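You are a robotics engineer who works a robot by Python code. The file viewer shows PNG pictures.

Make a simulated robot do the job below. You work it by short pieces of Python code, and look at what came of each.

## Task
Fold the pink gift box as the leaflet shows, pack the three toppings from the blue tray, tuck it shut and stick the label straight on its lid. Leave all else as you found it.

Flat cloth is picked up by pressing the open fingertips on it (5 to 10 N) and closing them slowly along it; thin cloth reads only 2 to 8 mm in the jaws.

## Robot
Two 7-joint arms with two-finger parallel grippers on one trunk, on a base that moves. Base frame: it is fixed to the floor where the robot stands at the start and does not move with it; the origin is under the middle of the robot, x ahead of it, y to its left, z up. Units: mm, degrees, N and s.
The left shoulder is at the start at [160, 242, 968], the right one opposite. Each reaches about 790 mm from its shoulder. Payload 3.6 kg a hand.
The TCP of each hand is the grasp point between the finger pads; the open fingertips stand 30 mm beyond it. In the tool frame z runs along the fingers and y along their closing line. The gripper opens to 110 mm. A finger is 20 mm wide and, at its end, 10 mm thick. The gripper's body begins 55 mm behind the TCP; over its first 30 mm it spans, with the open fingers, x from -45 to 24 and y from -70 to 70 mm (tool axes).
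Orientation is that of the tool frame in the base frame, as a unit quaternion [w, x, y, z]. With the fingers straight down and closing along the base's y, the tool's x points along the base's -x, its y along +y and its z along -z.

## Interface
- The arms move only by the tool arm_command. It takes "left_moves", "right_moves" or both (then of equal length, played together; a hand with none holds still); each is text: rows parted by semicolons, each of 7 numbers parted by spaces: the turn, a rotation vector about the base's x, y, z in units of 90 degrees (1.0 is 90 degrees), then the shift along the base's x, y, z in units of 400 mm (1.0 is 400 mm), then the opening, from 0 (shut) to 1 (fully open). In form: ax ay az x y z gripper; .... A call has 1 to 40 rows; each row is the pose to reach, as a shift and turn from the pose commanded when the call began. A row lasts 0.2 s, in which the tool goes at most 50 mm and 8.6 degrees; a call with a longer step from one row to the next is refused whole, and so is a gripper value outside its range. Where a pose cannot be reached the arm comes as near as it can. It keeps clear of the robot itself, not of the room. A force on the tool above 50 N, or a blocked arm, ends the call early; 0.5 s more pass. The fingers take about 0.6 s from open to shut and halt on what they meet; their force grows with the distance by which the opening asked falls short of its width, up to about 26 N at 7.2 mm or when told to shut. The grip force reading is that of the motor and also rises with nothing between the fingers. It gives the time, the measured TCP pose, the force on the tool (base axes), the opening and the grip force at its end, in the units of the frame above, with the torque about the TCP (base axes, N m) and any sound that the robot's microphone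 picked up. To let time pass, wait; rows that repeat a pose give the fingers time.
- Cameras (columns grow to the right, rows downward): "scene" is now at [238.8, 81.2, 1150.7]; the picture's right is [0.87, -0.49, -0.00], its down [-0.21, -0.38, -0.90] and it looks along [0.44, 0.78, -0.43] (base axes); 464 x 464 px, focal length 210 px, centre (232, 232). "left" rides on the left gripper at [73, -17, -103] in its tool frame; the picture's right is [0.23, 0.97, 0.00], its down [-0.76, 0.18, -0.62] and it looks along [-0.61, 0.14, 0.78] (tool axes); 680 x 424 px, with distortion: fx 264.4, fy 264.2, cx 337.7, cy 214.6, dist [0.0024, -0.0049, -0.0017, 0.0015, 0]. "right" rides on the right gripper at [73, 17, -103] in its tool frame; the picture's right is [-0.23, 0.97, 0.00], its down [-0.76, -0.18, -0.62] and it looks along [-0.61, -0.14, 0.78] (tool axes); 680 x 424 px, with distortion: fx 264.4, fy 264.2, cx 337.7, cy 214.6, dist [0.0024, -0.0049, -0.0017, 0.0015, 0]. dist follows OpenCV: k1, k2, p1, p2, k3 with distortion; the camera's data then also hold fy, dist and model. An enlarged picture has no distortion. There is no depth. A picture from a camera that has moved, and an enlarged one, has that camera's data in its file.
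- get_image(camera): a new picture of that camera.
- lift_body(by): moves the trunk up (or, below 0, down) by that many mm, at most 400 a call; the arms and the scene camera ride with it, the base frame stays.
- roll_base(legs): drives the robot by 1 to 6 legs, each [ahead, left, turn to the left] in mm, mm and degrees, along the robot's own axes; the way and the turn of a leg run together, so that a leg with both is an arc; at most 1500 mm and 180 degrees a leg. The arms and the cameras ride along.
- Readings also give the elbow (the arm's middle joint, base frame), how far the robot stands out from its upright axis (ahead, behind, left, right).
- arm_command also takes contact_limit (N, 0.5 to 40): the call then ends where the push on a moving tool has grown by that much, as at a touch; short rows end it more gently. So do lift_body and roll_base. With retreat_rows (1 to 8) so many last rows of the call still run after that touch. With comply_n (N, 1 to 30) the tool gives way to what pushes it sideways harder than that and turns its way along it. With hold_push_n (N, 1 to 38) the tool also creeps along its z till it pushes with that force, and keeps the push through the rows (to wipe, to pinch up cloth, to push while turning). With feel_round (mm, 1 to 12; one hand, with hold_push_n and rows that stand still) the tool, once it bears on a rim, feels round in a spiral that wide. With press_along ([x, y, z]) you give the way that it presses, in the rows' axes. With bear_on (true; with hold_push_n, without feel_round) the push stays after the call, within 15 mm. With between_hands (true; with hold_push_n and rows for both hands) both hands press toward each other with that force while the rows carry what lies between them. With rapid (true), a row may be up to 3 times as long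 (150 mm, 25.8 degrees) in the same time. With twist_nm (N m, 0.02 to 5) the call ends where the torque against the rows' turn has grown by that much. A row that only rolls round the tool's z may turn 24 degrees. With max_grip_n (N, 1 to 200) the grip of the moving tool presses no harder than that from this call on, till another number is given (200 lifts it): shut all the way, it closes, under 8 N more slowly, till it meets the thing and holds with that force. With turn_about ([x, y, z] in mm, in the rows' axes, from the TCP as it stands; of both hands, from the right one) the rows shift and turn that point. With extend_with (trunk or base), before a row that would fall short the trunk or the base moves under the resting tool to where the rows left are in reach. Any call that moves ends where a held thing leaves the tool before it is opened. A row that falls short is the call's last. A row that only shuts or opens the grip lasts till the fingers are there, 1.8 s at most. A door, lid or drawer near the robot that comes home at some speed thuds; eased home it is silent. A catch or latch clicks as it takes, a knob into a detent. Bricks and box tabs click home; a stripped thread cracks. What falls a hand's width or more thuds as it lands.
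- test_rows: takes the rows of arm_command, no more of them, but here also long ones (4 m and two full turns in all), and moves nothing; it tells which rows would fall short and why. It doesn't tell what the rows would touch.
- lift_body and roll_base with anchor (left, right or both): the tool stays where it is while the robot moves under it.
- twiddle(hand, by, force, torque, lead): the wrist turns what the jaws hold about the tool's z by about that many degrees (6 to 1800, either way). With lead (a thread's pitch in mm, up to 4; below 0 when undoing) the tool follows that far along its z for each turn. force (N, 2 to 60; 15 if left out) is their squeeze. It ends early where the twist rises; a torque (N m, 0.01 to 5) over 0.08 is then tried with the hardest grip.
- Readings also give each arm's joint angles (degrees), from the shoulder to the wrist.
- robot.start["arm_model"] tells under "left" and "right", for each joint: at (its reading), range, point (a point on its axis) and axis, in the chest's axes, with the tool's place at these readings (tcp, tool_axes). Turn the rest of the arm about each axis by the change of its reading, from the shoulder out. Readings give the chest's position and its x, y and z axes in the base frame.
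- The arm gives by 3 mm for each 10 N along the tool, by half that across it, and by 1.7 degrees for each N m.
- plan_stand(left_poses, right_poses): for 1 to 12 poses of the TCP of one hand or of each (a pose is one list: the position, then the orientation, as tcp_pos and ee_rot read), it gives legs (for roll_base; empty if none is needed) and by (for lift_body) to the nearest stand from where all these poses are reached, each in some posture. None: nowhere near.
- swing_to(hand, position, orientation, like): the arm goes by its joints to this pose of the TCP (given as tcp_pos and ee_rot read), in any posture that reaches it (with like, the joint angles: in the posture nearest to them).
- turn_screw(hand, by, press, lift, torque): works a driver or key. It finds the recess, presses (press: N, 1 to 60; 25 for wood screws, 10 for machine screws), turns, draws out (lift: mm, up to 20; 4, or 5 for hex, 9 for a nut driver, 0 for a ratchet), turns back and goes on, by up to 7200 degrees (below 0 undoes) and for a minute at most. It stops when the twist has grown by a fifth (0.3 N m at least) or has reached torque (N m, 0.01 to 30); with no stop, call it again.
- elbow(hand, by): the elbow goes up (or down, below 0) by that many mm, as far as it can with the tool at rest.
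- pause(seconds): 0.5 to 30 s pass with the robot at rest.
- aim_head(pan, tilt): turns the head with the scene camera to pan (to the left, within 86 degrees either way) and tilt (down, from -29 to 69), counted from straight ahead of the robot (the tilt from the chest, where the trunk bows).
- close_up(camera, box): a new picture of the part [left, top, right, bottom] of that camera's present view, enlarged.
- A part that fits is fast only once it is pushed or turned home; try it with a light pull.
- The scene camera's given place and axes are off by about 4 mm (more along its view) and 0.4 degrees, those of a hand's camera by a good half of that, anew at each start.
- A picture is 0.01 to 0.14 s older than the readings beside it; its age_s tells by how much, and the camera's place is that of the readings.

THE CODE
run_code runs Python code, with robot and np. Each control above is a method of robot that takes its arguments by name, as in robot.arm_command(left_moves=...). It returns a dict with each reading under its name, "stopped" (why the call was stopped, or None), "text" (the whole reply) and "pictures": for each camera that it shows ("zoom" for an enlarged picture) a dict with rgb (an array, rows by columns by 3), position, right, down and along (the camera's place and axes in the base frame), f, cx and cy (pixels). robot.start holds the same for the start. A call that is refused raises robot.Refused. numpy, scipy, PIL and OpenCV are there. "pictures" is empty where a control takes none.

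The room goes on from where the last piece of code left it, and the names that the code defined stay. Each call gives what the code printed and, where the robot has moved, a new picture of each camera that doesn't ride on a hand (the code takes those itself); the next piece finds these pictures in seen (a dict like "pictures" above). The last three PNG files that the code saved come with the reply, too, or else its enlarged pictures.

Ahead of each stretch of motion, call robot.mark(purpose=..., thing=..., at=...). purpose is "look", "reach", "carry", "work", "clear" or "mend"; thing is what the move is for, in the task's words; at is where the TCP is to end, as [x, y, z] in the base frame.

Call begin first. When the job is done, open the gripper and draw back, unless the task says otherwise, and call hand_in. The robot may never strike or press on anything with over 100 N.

Request:
begin()

```text
The code runs in /workdir/runs/start0.
time_s: 0.0
left_tcp_pos: [168.6, 597.7, 978.5]
left_ee_rot: [-0.001, 0.0, 1.0, 0.0]
left_force: [0.2, 0.4, 0.2]
left_ft_torque: [0.01, -0.02, 0.0]
left_opening: 110.0
left_gripper_force: 0.0
left_joint angles: [139.9, 29.9, 55.8, 105.8, 17.0, 126.7, -10.4]
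left_elbow: [383.6, 419.9, 1101.5]
right_tcp_pos: [349.7, 16.3, 975.9]
right_ee_rot: [-0.001, 0.001, 1.0, 0.0]
right_force: [-0.6, 0.3, -0.2]
right_ft_torque: [-0.02, -0.02, -0.01]
right_opening: 110.0
right_gripper_force: 0.0
right_joint angles: [136.3, 6.4, -69.2, 114.3, -102.4, 124.4, -108.4]
right_elbow: [442.7, -252.8, 1100.7]
trunk travel left (down, up): [-89.0, 674.0]
robot x, y, heading: [6.9, -3.6, -0.1]
stands out: [520.0, 270.0, 668.0, 319.0]
chest position: [142.5, -1.1, 975.8]
chest axes: [[0.9191, -0.0001, -0.394], [0.0, 1.0, -0.0002], [0.394, 0.0002, 0.9191]]
head pan, tilt: [60.5, 25.7]
at 0 s; pictures: scene
```

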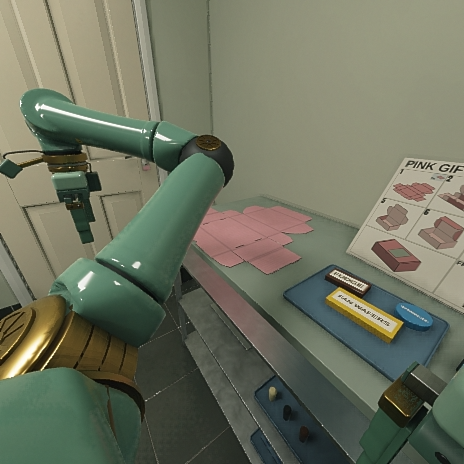

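```python
print({k:v for k,v in robot.start.items() if k not in('pictures','text')})
print(robot.start['pictures'].keys())
p=robot.start['pictures']['scene']; print({k:v for k,v in p.items() if k!='rgb'})
r=robot.close_up(camera='scene',box=[340,150,464,310])
r=robot.close_up(camera='scene',box=[180,170,330,300])
r=robot.close_up(camera='scene',box=[270,240,464,400])
```

```text
{'stopped': None, 'time_s': 0.0, 'left_tcp_pos': [168.6, 597.7, 978.5], 'left_ee_rot': [-0.001, 0.0, 1.0, 0.0], 'left_force': [0.2, 0.4, 0.2], 'left_ft_torque': [0.01, -0.02, 0.0], 'left_opening': 110.0, 'left_gripper_force': 0.0, 'left_joint angles': [139.9, 29.9, 55.8, 105.8, 17.0, 126.7, -10.4], 'left_elbow': [383.6, 419.9, 1101.5], 'right_tcp_pos': [349.7, 16.3, 975.9], 'right_ee_rot': [-0.001, 0.001, 1.0, 0.0], 'right_force': [-0.6, 0.3, -0.2], 'right_ft_torque': [-0.02, -0.02, -0.01], 'right_opening': 110.0, 'right_gripper_force': 0.0, 'right_joint angles': [136.3, 6.4, -69.2, 114.3, -102.4, 124.4, -108.4], 'right_elbow': [442.7, -252.8, 1100.7], 'trunk travel left (down, up)': [-89.0, 674.0], 'robot x, y, heading': [6.9, -3.6, -0.1], 'stands out': [520.0, 270.0, 668.0, 319.0], 'chest position': [142.5, -1.1, 975.8], 'chest axes': [[0.9191, -0.0001, -0.394], [0.0, 1.0, -0.0002], [0.394, 0.0002, 0.9191]], 'head pan, tilt': [60.5, 25.7], 'arm_model': {'left': {'at': [139.93, 29.89, 55.85, 105.79, 17.04, 126.65, -10.4], 'range': [[-66.0, 170.0], [-23.0, 147.0], [-147.0, 147.0], [2.0, 144.0], [-164.0, 164.0], [-164.0, 164.0], [-172.0, 172.0]], 'point': [[19.2, 173.5, 0.1], [19.2, 241.5, 0.1], [71.4, 288.1, 62.3], [172.9, 417.9, 208.6], [107.4, 488.7, 215.0], [-53.3, 597.3, 188.2], [-31.6, 597.3, 137.6]], 'axis': [[0.0001, -1.0, -0.0002], [-0.7657, -0.0002, 0.6432], [-0.5576, -0.4983, -0.6639],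 [-0.4536, -0.4869, 0.7464], [0.8207, -0.5548, 0.1369], [-0.0533, -0.8518, 0.5211], [-0.394, -0.0003, 0.9191]], 'slides': [False, False, False, False, False, False, False], 'tcp': [21.6, 597.4, 13.5], 'tool_axes': [[-0.9191, 0.0, -0.394], [-0.0001, 1.0, 0.0002], [0.394, 0.0003, -0.9191]]}, 'right': {'at': [136.29, 6.41, -69.15, 114.25, -102.39, 124.39, -108.41], 'range': [[-66.0, 170.0], [-23.0, 147.0], [-147.0, 147.0], [2.0, 144.0], [-164.0, 164.0], [-164.0, 164.0], [-172.0, 172.0]], 'point': [[19.3, -173.9, 0.0], [19.3, -241.9, 0.0], [83.5, -252.4, 67.3], [228.0, -249.7, 233.7], [202.4, -159.3, 256.4], [114.1, 15.5, 256.0], [135.7, 15.6, 205.4]], 'axis': [[0.0001, -1.0, -0.0002], [0.7234, 0.0002, -0.6905], [0.6862, -0.1117, 0.7188], [-0.7034, -0.3539, 0.6165], [-0.451, 0.8925, -0.0022], [-0.5595, 0.2757, -0.7816], [0.392, 0.0015, -0.92]], 'slides': [False, False, False, False, False, False, False], 'tcp': [188.6, 15.8, 81.2], 'tool_axes': [[-0.92, 0.0019, -0.392], [0.0011, 1.0, 0.0021], [0.392, 0.0015, -0.92]]}}}
dict_keys(['scene', 'right', 'left'])
{'position': array([ 238.8,   81.2, 1150.7]), 'right': array([ 8.701e-01, -4.928e-01, -5.000e-04]), 'down': array([-0.2145, -0.3779, -0.9006]), 'along': array([ 0.4437,  0.7838, -0.4346]), 'f': 210.2, 'cx': 232.0, 'cy': 232.0, 'age_s': 0.021}
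at 0 s; pictures: 002_zoom.png, 003_zoom.png, 004_zoom.png
```

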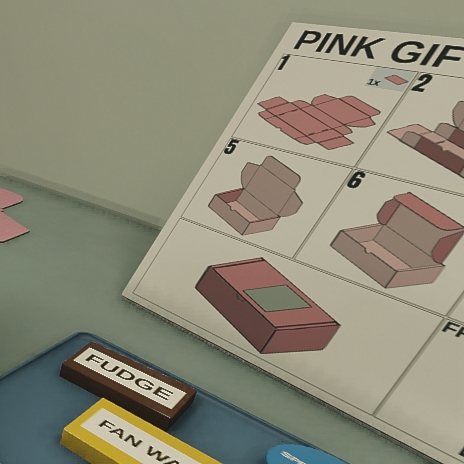

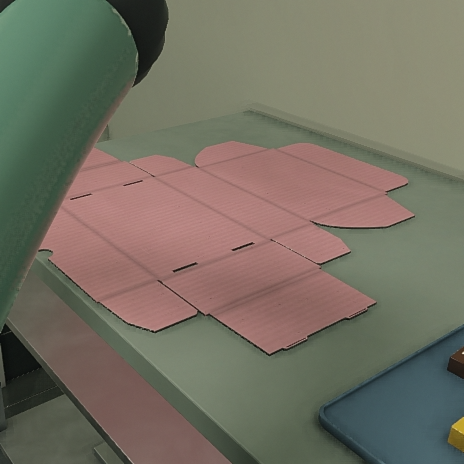

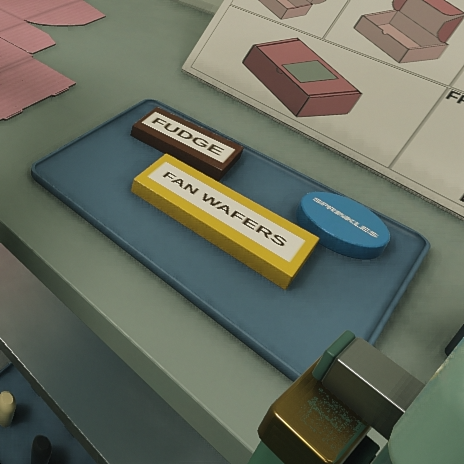

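```python
from PIL import Image
def save(p,name):
    Image.fromarray(np.asarray(p['rgb']).astype('uint8')).save(name)
for c in ['left','right']:
    p=robot.start['pictures'][c]; save(p,c+'.png'); print({k:v for k,v in p.items() if k!='rgb'})
robot.mark(purpose='look',thing='leaflet',at=[349.7,16.3,975.9])
r=robot.aim_head(pan=15,tilt=22)
print(r['text'])
```

```text
{'position': array([  95.1,  579.5, 1081.8]), 'right': array([-2.270e-01,  9.739e-01, -8.000e-04]), 'down': array([0.761 , 0.1779, 0.6239]), 'along': array([ 0.6077,  0.141 , -0.7816]), 'f': 264.4, 'cx': 337.7, 'cy': 214.6, 'fy': 264.2, 'dist': array([ 0.0024, -0.0049, -0.0017,  0.0015,  0.    ]), 'model': 'radial', 'age_s': 0.033}
{'position': array([ 275.9,   30.9, 1079.5]), 'right': array([0.2281, 0.9736, 0.001 ]), 'down': array([ 0.7636, -0.1796,  0.6202]), 'along': array([ 0.6041, -0.1407, -0.7844]), 'f': 264.4, 'cx': 337.7, 'cy': 214.6, 'fy': 264.2, 'dist': array([ 0.0024, -0.0049, -0.0017,  0.0015,  0.    ]), 'model': 'radial', 'age_s': 0.04}
time_s: 1.5
left_tcp_pos: [168.3, 597.5, 978.6]
left_ee_rot: [-0.002, 0.0, 1.0, 0.0]
left_force: [0.8, -0.7, -0.4]
left_ft_torque: [0.01, -0.02, -0.03]
left_opening: 110.0
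left_gripper_force: 0.1
left_joint angles: [139.8, 29.9, 55.9, 105.9, 17.1, 126.6, -10.4]
left_elbow: [382.1, 416.9, 1097.4]
right_tcp_pos: [350.2, 16.2, 975.8]
right_ee_rot: [-0.001, 0.001, 1.0, -0.001]
right_force: [-0.9, -0.5, 0.3]
right_ft_torque: [0.02, -0.05, -0.02]
right_opening: 110.0
right_gripper_force: 0.0
right_joint angles: [136.3, 6.5, -69.2, 114.2, -102.4, 124.4, -108.5]
right_elbow: [441.9, -250.1, 1099.8]
trunk travel left (down, up): [-89.0, 674.0]
robot x, y, heading: [6.9, -3.6, -0.1]
stands out: [520.0, 270.0, 668.0, 320.0]
chest position: [142.5, -1.1, 975.8]
chest axes: [[0.9191, -0.0001, -0.3941], [0.0, 1.0, -0.0002], [0.3941, 0.0002, 0.9191]]
head pan, tilt: [15.1, 21.9]
at 2 s; pictures: scene, left.png, right.png
```

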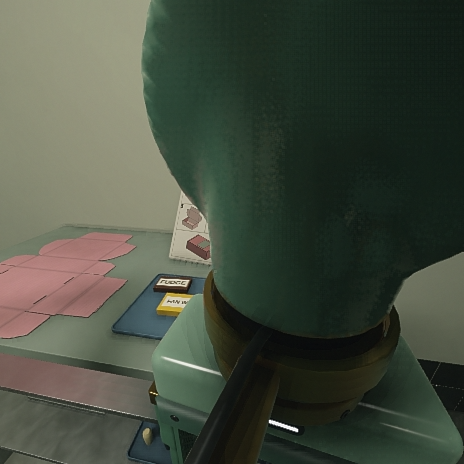

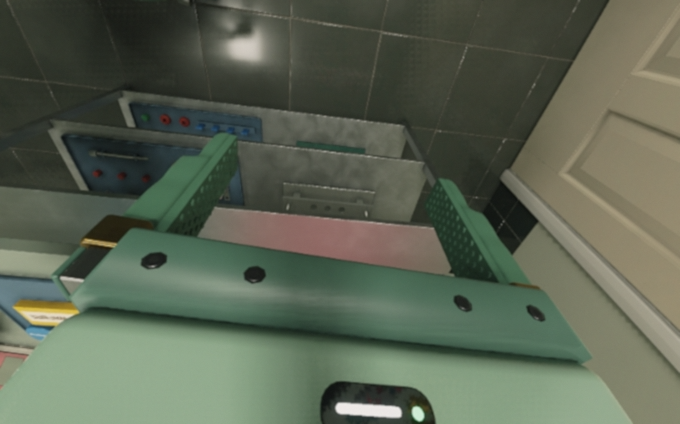

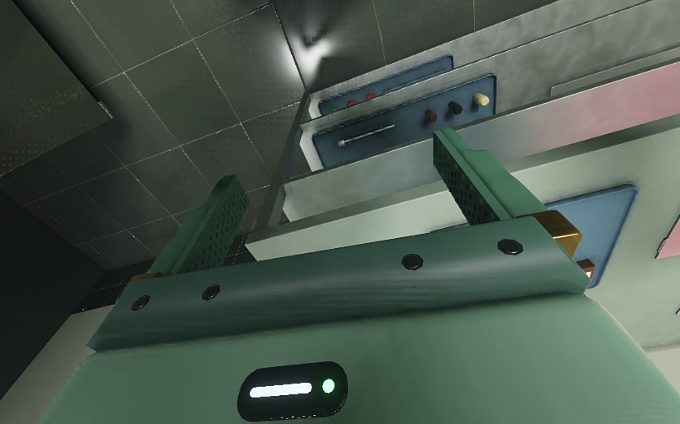

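```python
import cv2
from scipy.spatial.transform import Rotation as Rot
np.set_printoptions(precision=1,suppress=True)
def ray(p,u,v):
    f=p['f']; fy=p.get('fy',f)
    if 'dist' in p and p['dist'] is not None:
        K=np.array([[f,0,p['cx']],[0,fy,p['cy']],[0,0,1]])
        x,y=cv2.undistortPoints(np.array([[[u,v]]],float),K,np.array(p['dist'],float))[0,0]
    else: x=(u-p['cx'])/f; y=(v-p['cy'])/fy
    d=np.array(p['along'])+x*np.array(p['right'])+y*np.array(p['down'])
    return np.array(p['position'],float),d/np.linalg.norm(d)
def onz(p,u,v,z):
    o,d=ray(p,u,v); return o+d*(z-o[2])/d[2]
def onplane(p,u,v,pt,n):
    o,d=ray(p,u,v); n=np.array(n,float); return o+d*np.dot(np.array(pt)-o,n)/np.dot(d,n)
def tri(obs):
    A=np.zeros((3,3));b=np.zeros(3)
    for p,u,v in obs:
        o,d=ray(p,u,v);M=np.eye(3)-np.outer(d,d);A+=M;b+=M@o
    X=np.linalg.solve(A,b)
    return X,[round(float(np.linalg.norm(np.cross(X-ray(p,u,v)[0],ray(p,u,v)[1]))),1) for p,u,v in obs]
def proj(p,X):
    d=np.array(X,float)-np.array(p['position']); z=d@np.array(p['along'])
    x=d@np.array(p['right'])/z;y=d@np.array(p['down'])/z
    if 'dist' in p and p['dist'] is not None:
        k1,k2,p1,p2,k3=p['dist'];r2=x*x+y*y;s=1+k1*r2+k2*r2*r2+k3*r2**3
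        x,y=x*s+2*p1*x*y+p2*(r2+2*x*x),y*s+p1*(r2+2*y*y)+2*p2*x*y
    return np.array([p['cx']+p['f']*x,p['cy']+p.get('fy',p['f'])*y])
S0=robot.start['pictures']['scene'];S1=seen['scene'];R0=robot.start['pictures']['right'];L0=robot.start['pictures']['left']
print({k:v for k,v in S1.items() if k!='rgb'})
print('tray corner',tri([(S0,283,294),(S1,111,330),(R0,636,186)]))
print('blank corner',tri([(S0,267,274),(S1,88,317),(R0,657,257)]))
r=robot.close_up(camera='scene',box=[0,200,160,360])
Z1=r['pictures']['zoom']
r=robot.close_up(camera='left',box=[0,150,300,424])
```

```text
{'position': array([ 283.7,   24.7, 1156.9]), 'right': array([ 0.3, -1. ,  0. ]), 'down': array([-0.4, -0.1, -0.9]), 'along': array([ 0.9,  0.2, -0.4]), 'f': 210.2, 'cx': 232.0, 'cy': 232.0, 'age_s': 0.021}
tray corner (array([550.8, 373.5, 781.7]), [0.8, 1.3, 1.0])
blank corner (array([412. , 221.3, 980.5]), [39.1, 5.5, 39.4])
at 2 s; pictures: 007_zoom.png, 008_zoom.png
```

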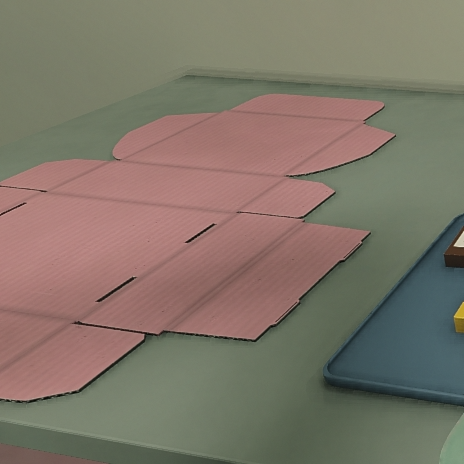

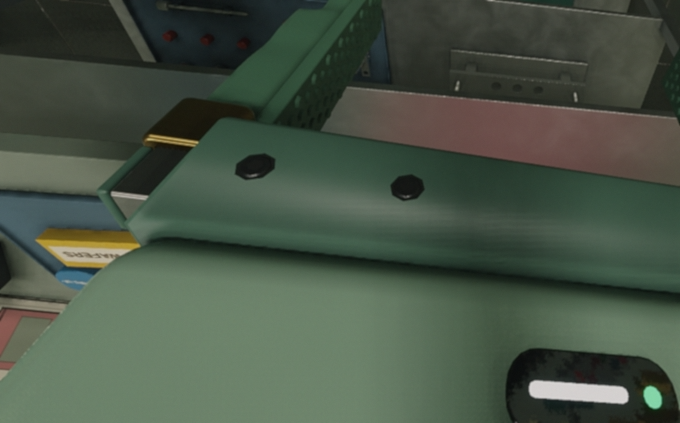

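```python
np.set_printoptions(precision=3,suppress=True)
print(S1['right'],S1['down'],S1['along'])
np.set_printoptions(precision=1,suppress=True)
for n,(u,v) in dict(b1=(267,274),b2=(301,257),b3=(229,267),b4=(314,229),b5=(311,218),t1=(283,294),t2=(332,265),t3=(447,324),leaf1=(346,252),tablecorner=(260,197),edge1=(240,322),edge2=(350,432),edge0=(200,275)).items(): print(n,onz(S0,u,v,775))
for n,(u,v) in dict(b1=(257,341),b2=(370,233),b3=(20,402),b4=(384,105),b5=(245,98),b6=(112,155),slot1=(97,302),slot2=(215,224),tc=(186,68),e1=(0,425),e2=(420,464)).items(): print(n,onz(Z1,u,v,775))
```

```text
[ 0.261 -0.965  0.   ] [-0.361 -0.098 -0.927] [ 0.895  0.242 -0.374]
b1 [572.4 464.  775. ]
b2 [726.8 481.3 775. ]
b3 [493. 549. 775.]
b4 [938.8 612.7 775. ]
b5 [1025.7  706.4  775. ]
t1 [556.1 377.7 775. ]
t2 [776.  400.7 775. ]
t3 [800.5 133.  775. ]
leaf1 [884.9 428.  775. ]
tablecorner [1024.4 1111.9  775. ]
edge1 [415.1 357.5 775. ]
edge2 [450.5 124.1 775. ]
edge0 [401.1 555.7 775. ]
b1 [573.7 462.1 775. ]
b2 [727.9 479.4 775. ]
b3 [479.7 579.4 775. ]
b4 [1028.   703.3  775. ]
b5 [993.4 943.6 775. ]
b6 [788.1 937.8 775. ]
slot1 [573.6 642.9 775. ]
slot2 [697.9 654.6 775. ]
tc [1081.3 1180.   775. ]
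e1 [462.2 569.5 775. ]
e2 [514.7 261.9 775. ]
at 2 s; pictures: none, as the robot has not moved
```

```python
print('wall',onz(L0,502,174,0),onz(L0,680,345,0),onz(L0,590,50,0))
def q2R(q): return Rot.from_quat([q[1],q[2],q[3],q[0]])
def R2q(R):
    x,y,z,w=R.as_quat(); return [float(w),float(x),float(y),float(z)]
ST={'r':r if 'left_tcp_pos' in r else robot.start}
CMD={}
def sync(r,hands=('left','right')):
    for h in hands:
        CMD[h]=[np.array(r[h+'_tcp_pos'],float),q2R(r[h+'_ee_rot']),CMD[h][2] if h in CMD else 1.0]
sync(robot.start)
def brief(r):
    s='t=%.1f stopped=%s'%(r['time_s'],r['stopped'])
    for h in('left','right'):
        R=q2R(r[h+'_ee_rot']).as_matrix()
        s+='\n %s p=%s z=%s y=%s F=%s T=%s open=%s grip=%s'%(h,r[h+'_tcp_pos'],np.round(R[:,2],2).tolist(),np.round(R[:,1],2).tolist(),r[h+'_force'],r[h+'_ft_torque'],r[h+'_opening'],r[h+'_gripper_force'])
    for l in r['text'].split('\n'):
        k=l.split(':')[0]
        if not (k.startswith('left_') or k.startswith('right_') or k in('time_s','trunk travel left (down, up)','robot x, y, heading','stands out','chest position','chest axes','head pan, tilt')): s+='\n  >'+l
    print(s)
def rows_from(h,poses):
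    p0,R0_,_=CMD[h]
    out=[]
    for p,R,g in poses:
        rv=(R*R0_.inv()).as_rotvec()/(np.pi/2); d=(np.array(p)-p0)/400
        out.append(' '.join('%.5f'%x for x in list(rv)+list(d)+[min(1,max(0,g))]))
    return '; '.join(out)
def interp(a,b,t):
    return (a[0]+(b[0]-a[0])*t, Rot.from_rotvec((b[1]*a[1].inv()).as_rotvec()*t)*a[1], a[2]+(b[2]-a[2])*t)
def nsteps(a,b,mm,deg):
    return max(1,int(np.ceil(max(np.linalg.norm(b[0]-a[0])/mm,np.degrees((b[1]*a[1].inv()).magnitude())/deg)-1e-6)))
def fill(w,prev):
    return (np.array(w[0],float) if w[0] is not None else prev[0], w[1] if len(w)>1 and w[1] is not None else prev[1], w[2] if len(w)>2 and w[2] is not None else prev[2])
def plan(L=None,R=None,mm=40,deg=7.5):
    # L,R: lists of waypoints (pos,Rot,open) of equal length
    W={h:w for h,w in(('left',L),('right',R)) if w is not None}
    n=len(next(iter(W.values()))); cur={h:tuple(CMD[h]) for h in W}; out={h:[] for h in W}
    for i in range(n):
        nxt={h:fill(W[h][i],cur[h]) for h in W}
        m=mm[i] if isinstance(mm,(list,tuple)) else mm
        k=max(nsteps(cur[h],nxt[h],m,deg) for h in W)
        for h in W: out[h]+=[interp(cur[h],nxt[h],(j+1)/k) for j in range(k)]
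        cur=nxt
    return out
def test(L=None,R=None,mm=45,deg=8):
    o=plan(L,R,mm,deg); t=robot.test_rows(**{h+'_moves':rows_from(h,o[h]) for h in o}); print(t['text']); return t
def go(L=None,R=None,mm=40,deg=7.5,quiet=False,**kw):
    o=plan(L,R,mm,deg); n=len(next(iter(o.values())))
    assert n<=40,n
    r=robot.arm_command(**{h+'_moves':rows_from(h,o[h]) for h in o},**kw)
    ST['r']=r
    for h in o: CMD[h]=list(o[h][-1])
    if r['stopped'] or any(k in kw for k in('hold_push_n','comply_n')): sync(r,list(o))
    for h in o:
        e=np.linalg.norm(np.array(r[h+'_tcp_pos'])-CMD[h][0])
        if e>4: print('  !! %s is %.1f off its aim'%(h,e))
    if not quiet: brief(r)
    return r
DOWN=q2R([0,0,1,0])
test(L=[([330,250,1000],DOWN,1)],R=[([330,-250,1000],DOWN,1)])
```

```text
wall [ 527.9 1463.5    0. ] [1695.5 4048.7    0. ] [  20.2 1465.6    0. ]
left hand would fall short: row 8, 9 (row 8: joint 2, 6 at its end (1 is at the shoulder); short by 38.0 mm and 0.0 degrees; another posture of the arm reaches the last pose; with extend_with the robot looks for a place from which the rows are in reach)
at 2 s; pictures: scene
```

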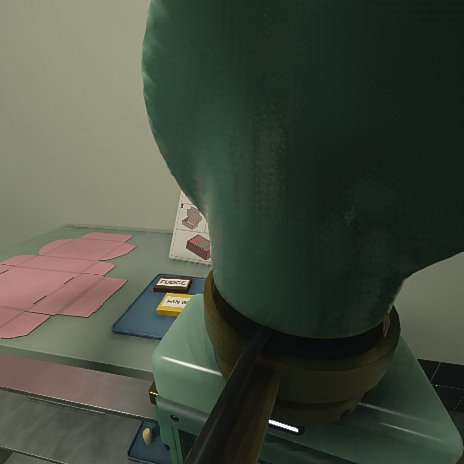

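```python
t=test(L=[([420,290,990],DOWN,1)],R=[([420,-290,990],DOWN,1)])
if 'short' not in t['text']:
    robot.mark(purpose='look',thing='leaflet (clear the head camera\'s view)',at=[420,-290,990])
    r=go(L=[([420,290,990],DOWN,1)],R=[([420,-290,990],DOWN,1)],mm=45)
```

```text
left hand would fall short: row 7, 8, 9 (row 7: joint 2, 6 at its end (1 is at the shoulder); short by 11.0 mm and 0.0 degrees; another posture of the arm reaches the last pose; with extend_with the robot looks for a place from which the rows are in reach)
at 2 s; pictures: scene
```

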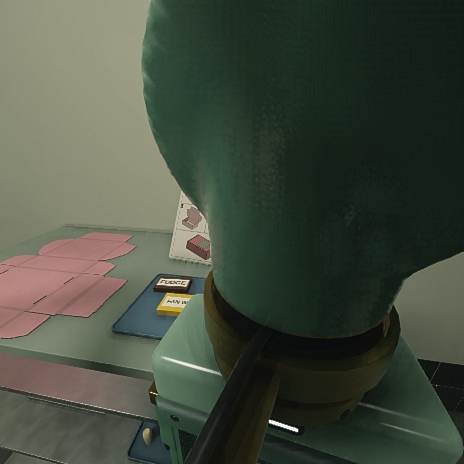

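```python
AM=robot.start['arm_model']
from scipy.optimize import least_squares
def fk(h,q,cp=None,ca=None,pts=False):
    m=AM[h]; T=np.eye(4); P=[]
    for i in range(7):
        a=np.array(m['axis'][i]);a=a/np.linalg.norm(a);p=np.array(m['point'][i])
        P.append(T[:3,:3]@p+T[:3,3])
        Rm=Rot.from_rotvec(a*np.radians(q[i]-m['at'][i])).as_matrix()
        Ti=np.eye(4);Ti[:3,:3]=Rm;Ti[:3,3]=p-Rm@p;T=T@Ti
    pos=T[:3,:3]@np.array(m['tcp'])+T[:3,3]; Rt=T[:3,:3]@np.array(m['tool_axes']).T
    if cp is not None:
        C=np.array(ca).T; pos=C@pos+cp; Rt=C@Rt; P=[C@x+cp for x in P]
    return (pos,Rt,np.array(P)) if pts else (pos,Rt)
s=robot.start
for h in('left','right'):
    p,Rt,P=fk(h,s[h+'_joint angles'],np.array(s['chest position']),s['chest axes'],True); print(p,Rt,P)
for z in (900,940):
    test(L=[([420,290,z],DOWN,1)],R=[([420,-290,z],DOWN,1)])
for pl in ([[600,800,830,0,0,1,0],[900,800,830,0,0,1,0]],):
    print(robot.plan_stand(left_poses=pl,right_poses=[[600,650,830,0,0,1,0],[900,650,830,0,0,1,0]])['text'])
```

```text
[167.6 596.2 979.8] [[-1. -0. -0.]
 [-0.  1.  0.]
 [ 0.  0. -1.]] [[ 160.2  172.4  968.3]
 [ 160.2  240.4  968.3]
 [ 232.7  287.  1004.8]
 [ 383.6  416.9 1099.2]
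 [ 325.9  487.6 1131. ]
 [ 167.6  596.1 1169.8]
 [ 167.6  596.1 1114.8]]
[347.7  14.5 975.8] [[-1.  0. -0.]
 [ 0.  1. -0.]
 [ 0.  0. -1.]] [[ 160.2 -175.   968.2]
 [ 160.2 -243.   968.2]
 [ 245.8 -253.5 1004.8]
 [ 444.1 -250.7 1100.8]
 [ 429.5 -160.3 1131.7]
 [ 348.    14.5 1165.8]
 [ 348.    14.5 1110.8]]
left hand would fall short: row 8, 9, 10 (row 8: joint 2, 6 at its end (1 is at the shoulder); short by 19.0 mm and 0.0 degrees; another posture of the arm reaches the last pose; with extend_with the robot looks for a place from which the rows are in reach)
left hand would fall short: row 7, 8, 9 (row 7: joint 2, 6 at its end (1 is at the shoulder); short by 10.0 mm and 0.0 degrees; another posture of the arm reaches the last pose; with extend_with the robot looks for a place from which the rows are in reach)
legs: None
by: None
at 2 s; pictures: scene
```

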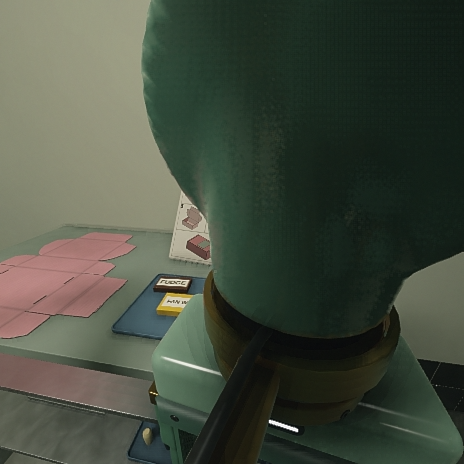

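```python
robot.mark(purpose='look',thing='leaflet (clear the head camera\'s view)',at=[420,-250,976])
r=go(R=[([420,-250,976],DOWN,1)],mm=45)
print(r['right_joint angles'],r['right_elbow'])
```

```text
t=3.4 stopped=None
 left p=[168.2, 597.6, 978.6] z=[-0.0, 0.0, -1.0] y=[0.0, 1.0, 0.0] F=[0.6, 0.0, -0.1] T=[0.01, -0.02, 0.02] open=110.0 grip=0.1
 right p=[417.4, -248.9, 974.9] z=[-0.0, 0.01, -1.0] y=[0.0, 1.0, 0.01] F=[0.6, 0.7, 0.2] T=[-0.02, 0.0, 0.01] open=110.0 grip=0.1
  >right joints allow a turn about the tool's z of: [340.0, -10.0]
[143.8, 60.5, -81.7, 126.0, -107.7, 137.6, -159.8] [311.4, -500.0, 1064.1]
at 3 s; pictures: scene
```

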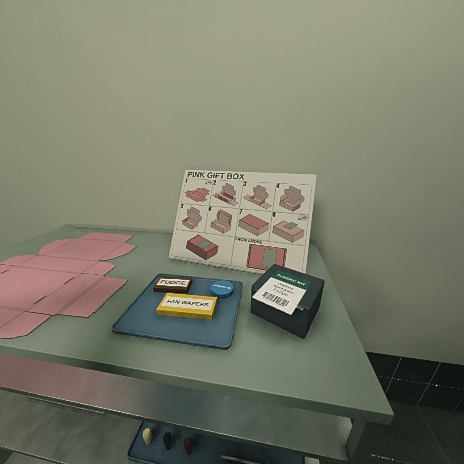

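```python
S2=seen['scene']
def zoom(cam,box,name=None,scale=2):
    r=robot.close_up(camera=cam,box=box); p=r['pictures']['zoom']
    if name:
        im=Image.fromarray(np.asarray(p['rgb']).astype('uint8')); im=im.resize((int(im.width*scale),int(im.height*scale)),Image.LANCZOS); im.save(name)
    return p
Za=zoom('scene',[165,160,325,285],'a.png')
Zb=zoom('scene',[175,168,252,245],'b.png')
Zc=zoom('scene',[238,172,315,249],'c.png')
```

```text
at 3 s; pictures: a.png, b.png, c.png
```

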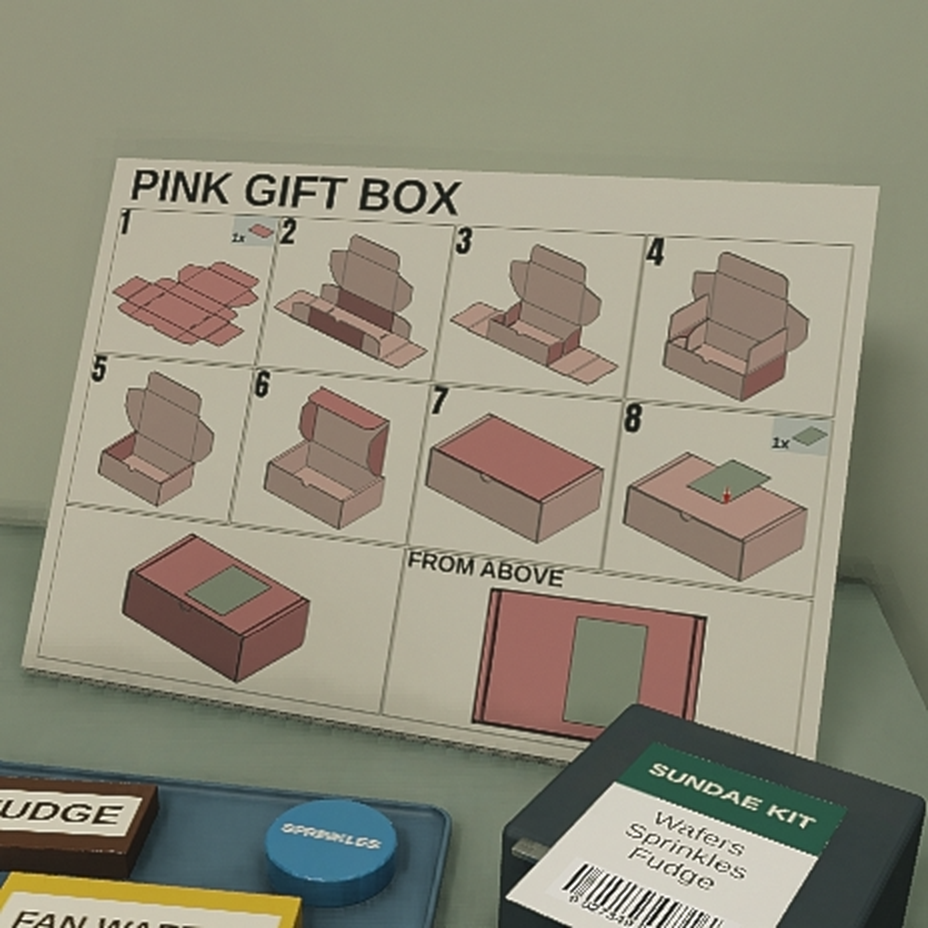

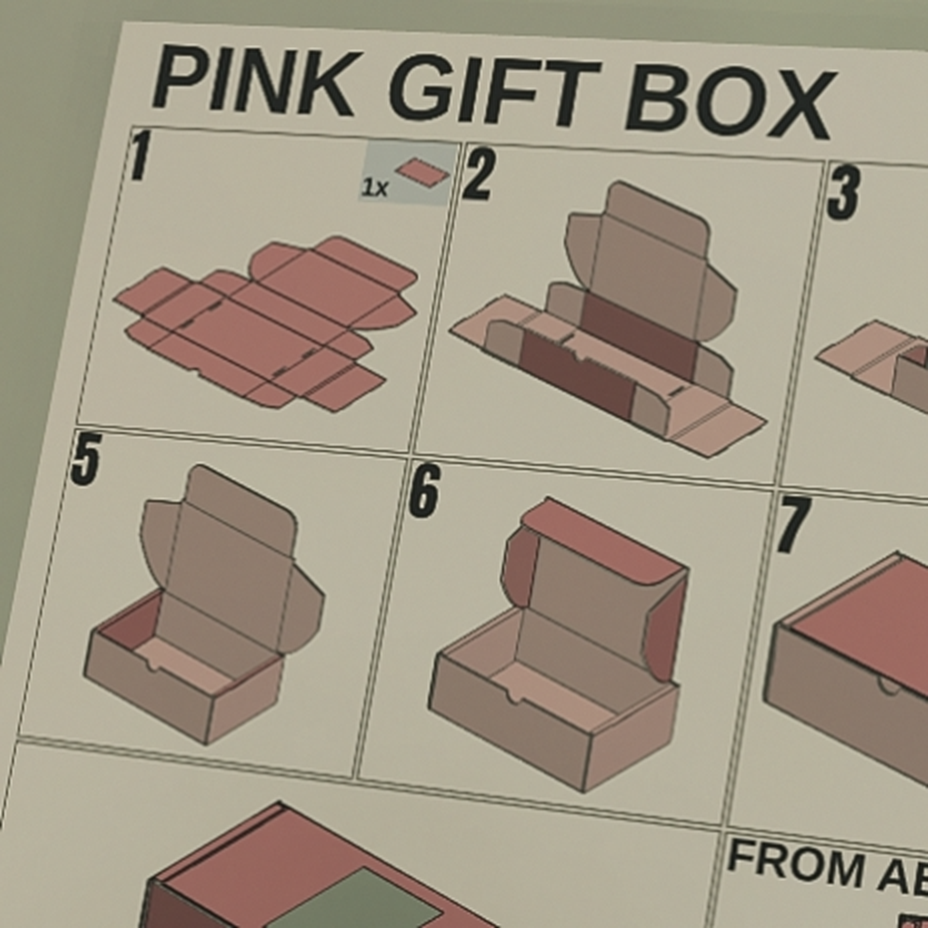

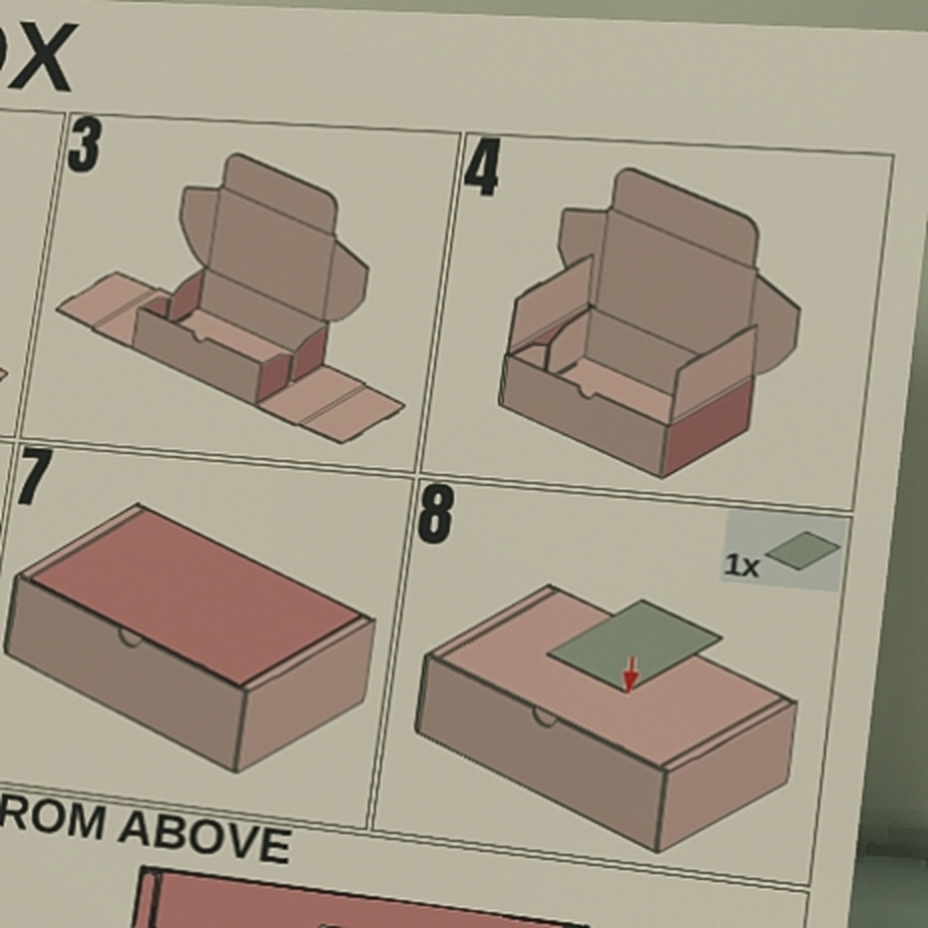

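```python
Zd=zoom('scene',[225,220,305,300],'a.png')
Ze=zoom('scene',[243,255,333,345],'b.png')
Zf=zoom('scene',[140,245,245,350],'c.png')
```

```text
at 3 s; pictures: a.png, b.png, c.png
```

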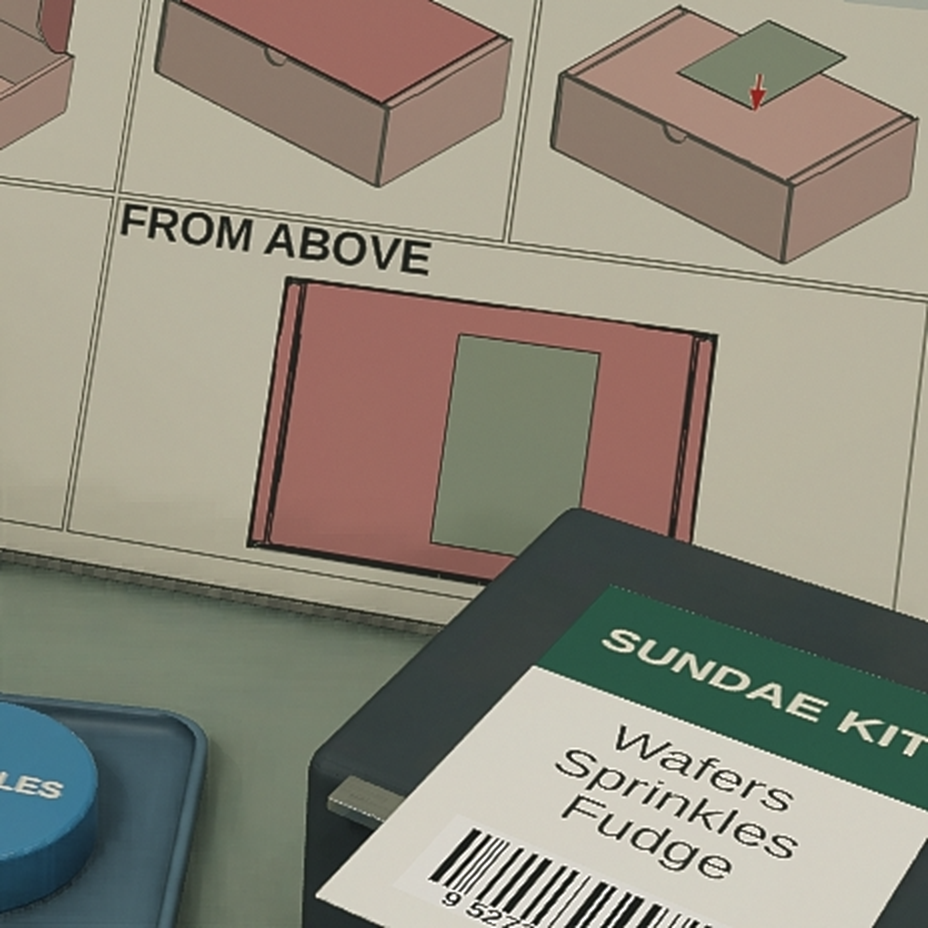

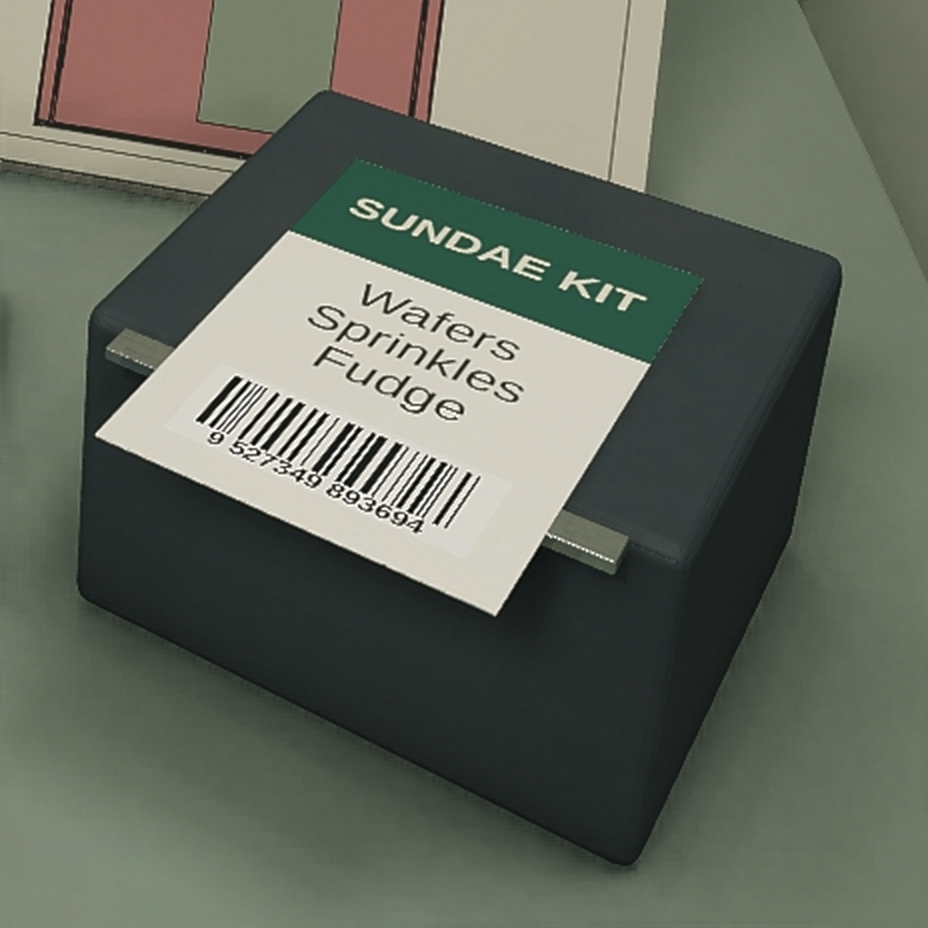

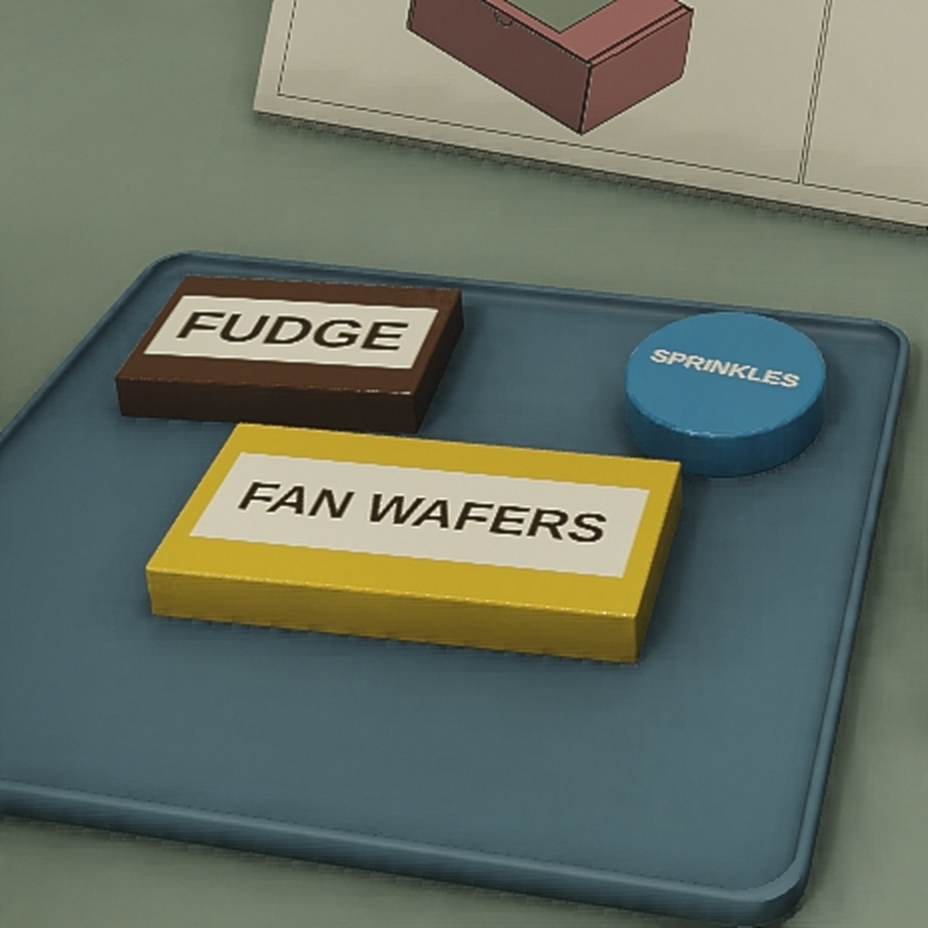

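```python
Zg=zoom('scene',[0,215,145,360],'a.png')
for n,(u,v) in dict(e0=(0,346),e1=(200,379),e2=(392,415),far=(316,242)).items(): print(n,onz(S2,u,v,775))
Zh=zoom('scene',[250,330,400,464],'b.png')
print(robot.plan_stand(left_poses=[[620,850,830,0,0,1,0]],right_poses=[[620,650,830,0,0,1,0]])['text'])
print(robot.plan_stand(left_poses=[[620,850,830,0,0,1,0],[800,850,830,0,0,1,0]])['text'])
```

```text
e0 [462.9 571.1 775. ]
e1 [508.9 144.6 775. ]
e2 [ 535.7 -162.   775. ]
far [1181.5 -110.9  775. ]
legs: [[150.0, 525.0, 0.0]]
by: 0.0
legs: [[150.0, 450.0, 0.0], [0.0, 0.0, -15.0]]
by: 0.0
at 3 s; pictures: scene, a.png, b.png
```

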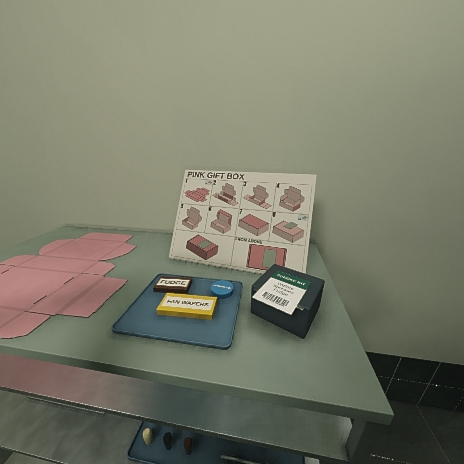

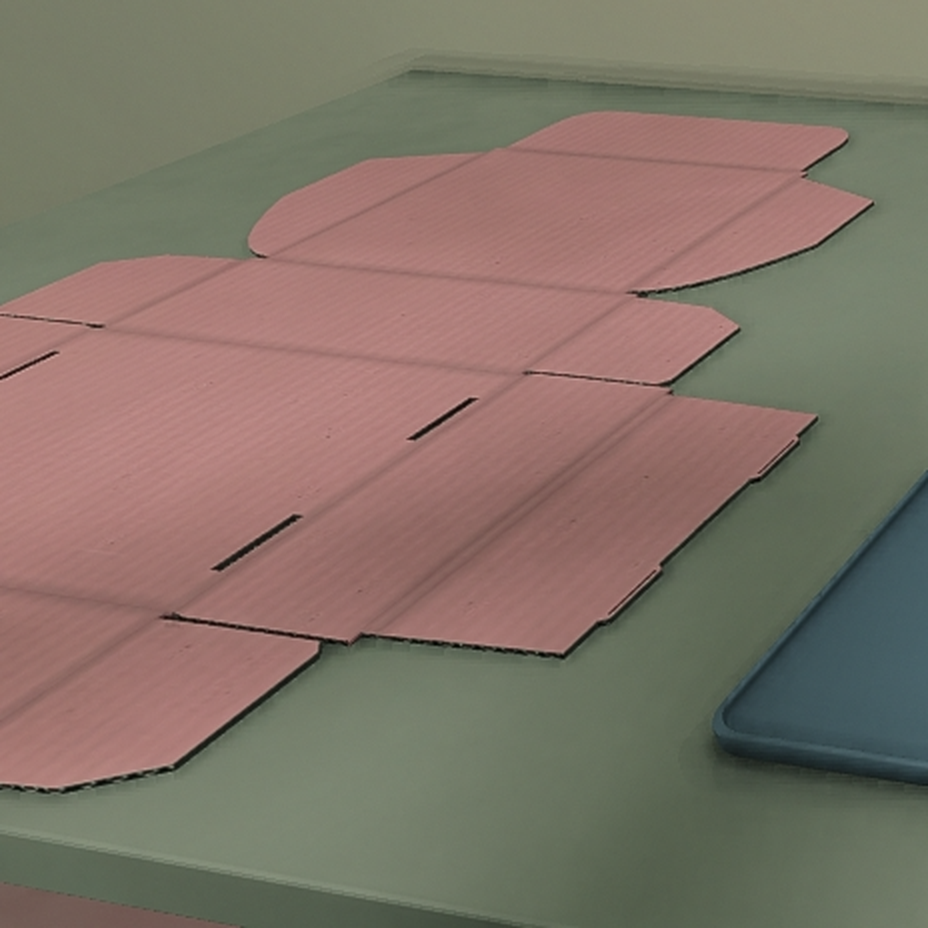

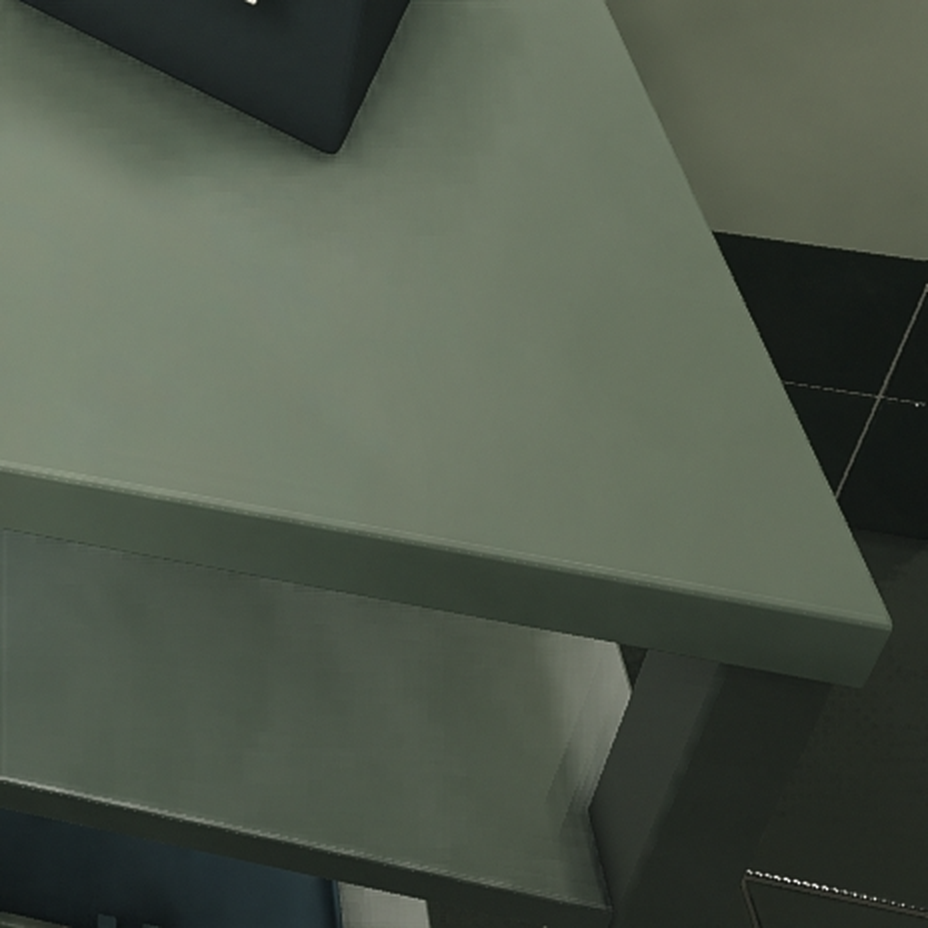

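```python
for n,(u,v) in dict(baseFR=(165,616),baseBR=(527,373),baseBL=(100,326),backTR=(632,294),backTL=(255,260),lidR=(805,174),lidL=(503,149),sideF=(566,655),sideB=(817,416),rollF=(355,637),rollB=(671,392),earF=(320,647),earF2=(60,790)).items(): print(n,onz(Zg,u/2,v/2,777))
robot.mark(purpose='reach',thing='pink gift box (working height)',at=[417,-249,1155])
r=robot.lift_body(by=180); print(r['text']); sync(r); ST['r']=r
```

```text
baseFR [548.  629.7 777. ]
baseBR [720.1 646.6 777. ]
baseBL [696.2 909.8 777. ]
backTR [799.  661.4 777. ]
backTL [773.4 909.4 777. ]
lidR [960.4 682.4 777. ]
lidL [940.4 917.3 777. ]
sideF [572.6 461.  777. ]
sideB [727.  478.1 777. ]
rollF [558.8 546.9 777. ]
rollB [725.3 562.4 777. ]
earF [551.5 554.5 777. ]
earF2 [480.2 571.9 777. ]
time_s: 6.1
left_tcp_pos: [169.2, 598.8, 1157.8]
left_ee_rot: [-0.002, 0.001, 1.0, -0.001]
left_force: [0.6, 0.3, -1.1]
left_ft_torque: [-0.01, 0.0, 0.03]
left_opening: 110.0
left_gripper_force: 0.0
left_joint angles: [123.1, 21.0, 61.4, 103.7, 17.4, 129.3, 0.2]
left_elbow: [339.4, 377.2, 1271.3]
right_tcp_pos: [419.4, -249.5, 1154.4]
right_ee_rot: [0.001, 0.0, 1.0, -0.002]
right_force: [0.6, -0.4, -1.3]
right_ft_torque: [-0.03, 0.02, -0.02]
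right_opening: 110.0
right_gripper_force: 0.0
right_joint angles: [133.6, 54.0, -93.5, 111.5, -110.9, 131.4, -167.5]
right_elbow: [258.7, -479.1, 1263.4]
trunk travel left (down, up): [-269.0, 494.0]
robot x, y, heading: [7.0, -3.6, -0.1]
stands out: [474.0, 270.0, 668.0, 543.0]
chest position: [66.5, -0.0, 1151.1]
chest axes: [[0.9835, -0.0001, -0.1809], [0.0, 1.0, -0.0002], [0.1809, 0.0002, 0.9835]]
head pan, tilt: [15.1, 21.9]
at 6 s; pictures: scene
```

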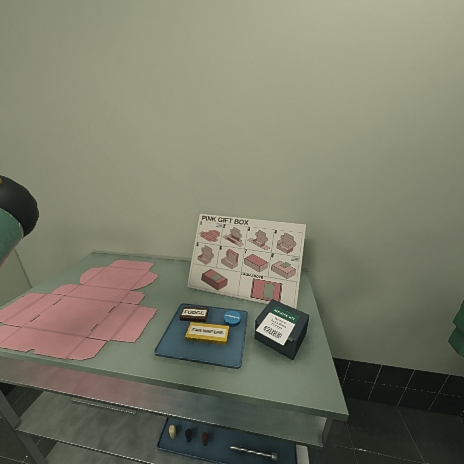

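```python
S3=seen['scene']; print({k:v for k,v in S3.items() if k!='rgb'})
Z3a=zoom('scene',[0,235,165,400],'a.png')
Z3b=zoom('scene',[240,275,320,365],'b.png')
Z3c=zoom('scene',[150,285,255,380],'c.png')
```

```text
{'position': array([ 185.7,   24.7, 1343. ]), 'right': array([ 0.3, -1. , -0. ]), 'down': array([-0.4, -0.1, -0.9]), 'along': array([ 0.9,  0.2, -0.4]), 'f': 210.2, 'cx': 232.0, 'cy': 232.0, 'age_s': 0.039}
at 6 s; pictures: a.png, b.png, c.png
```

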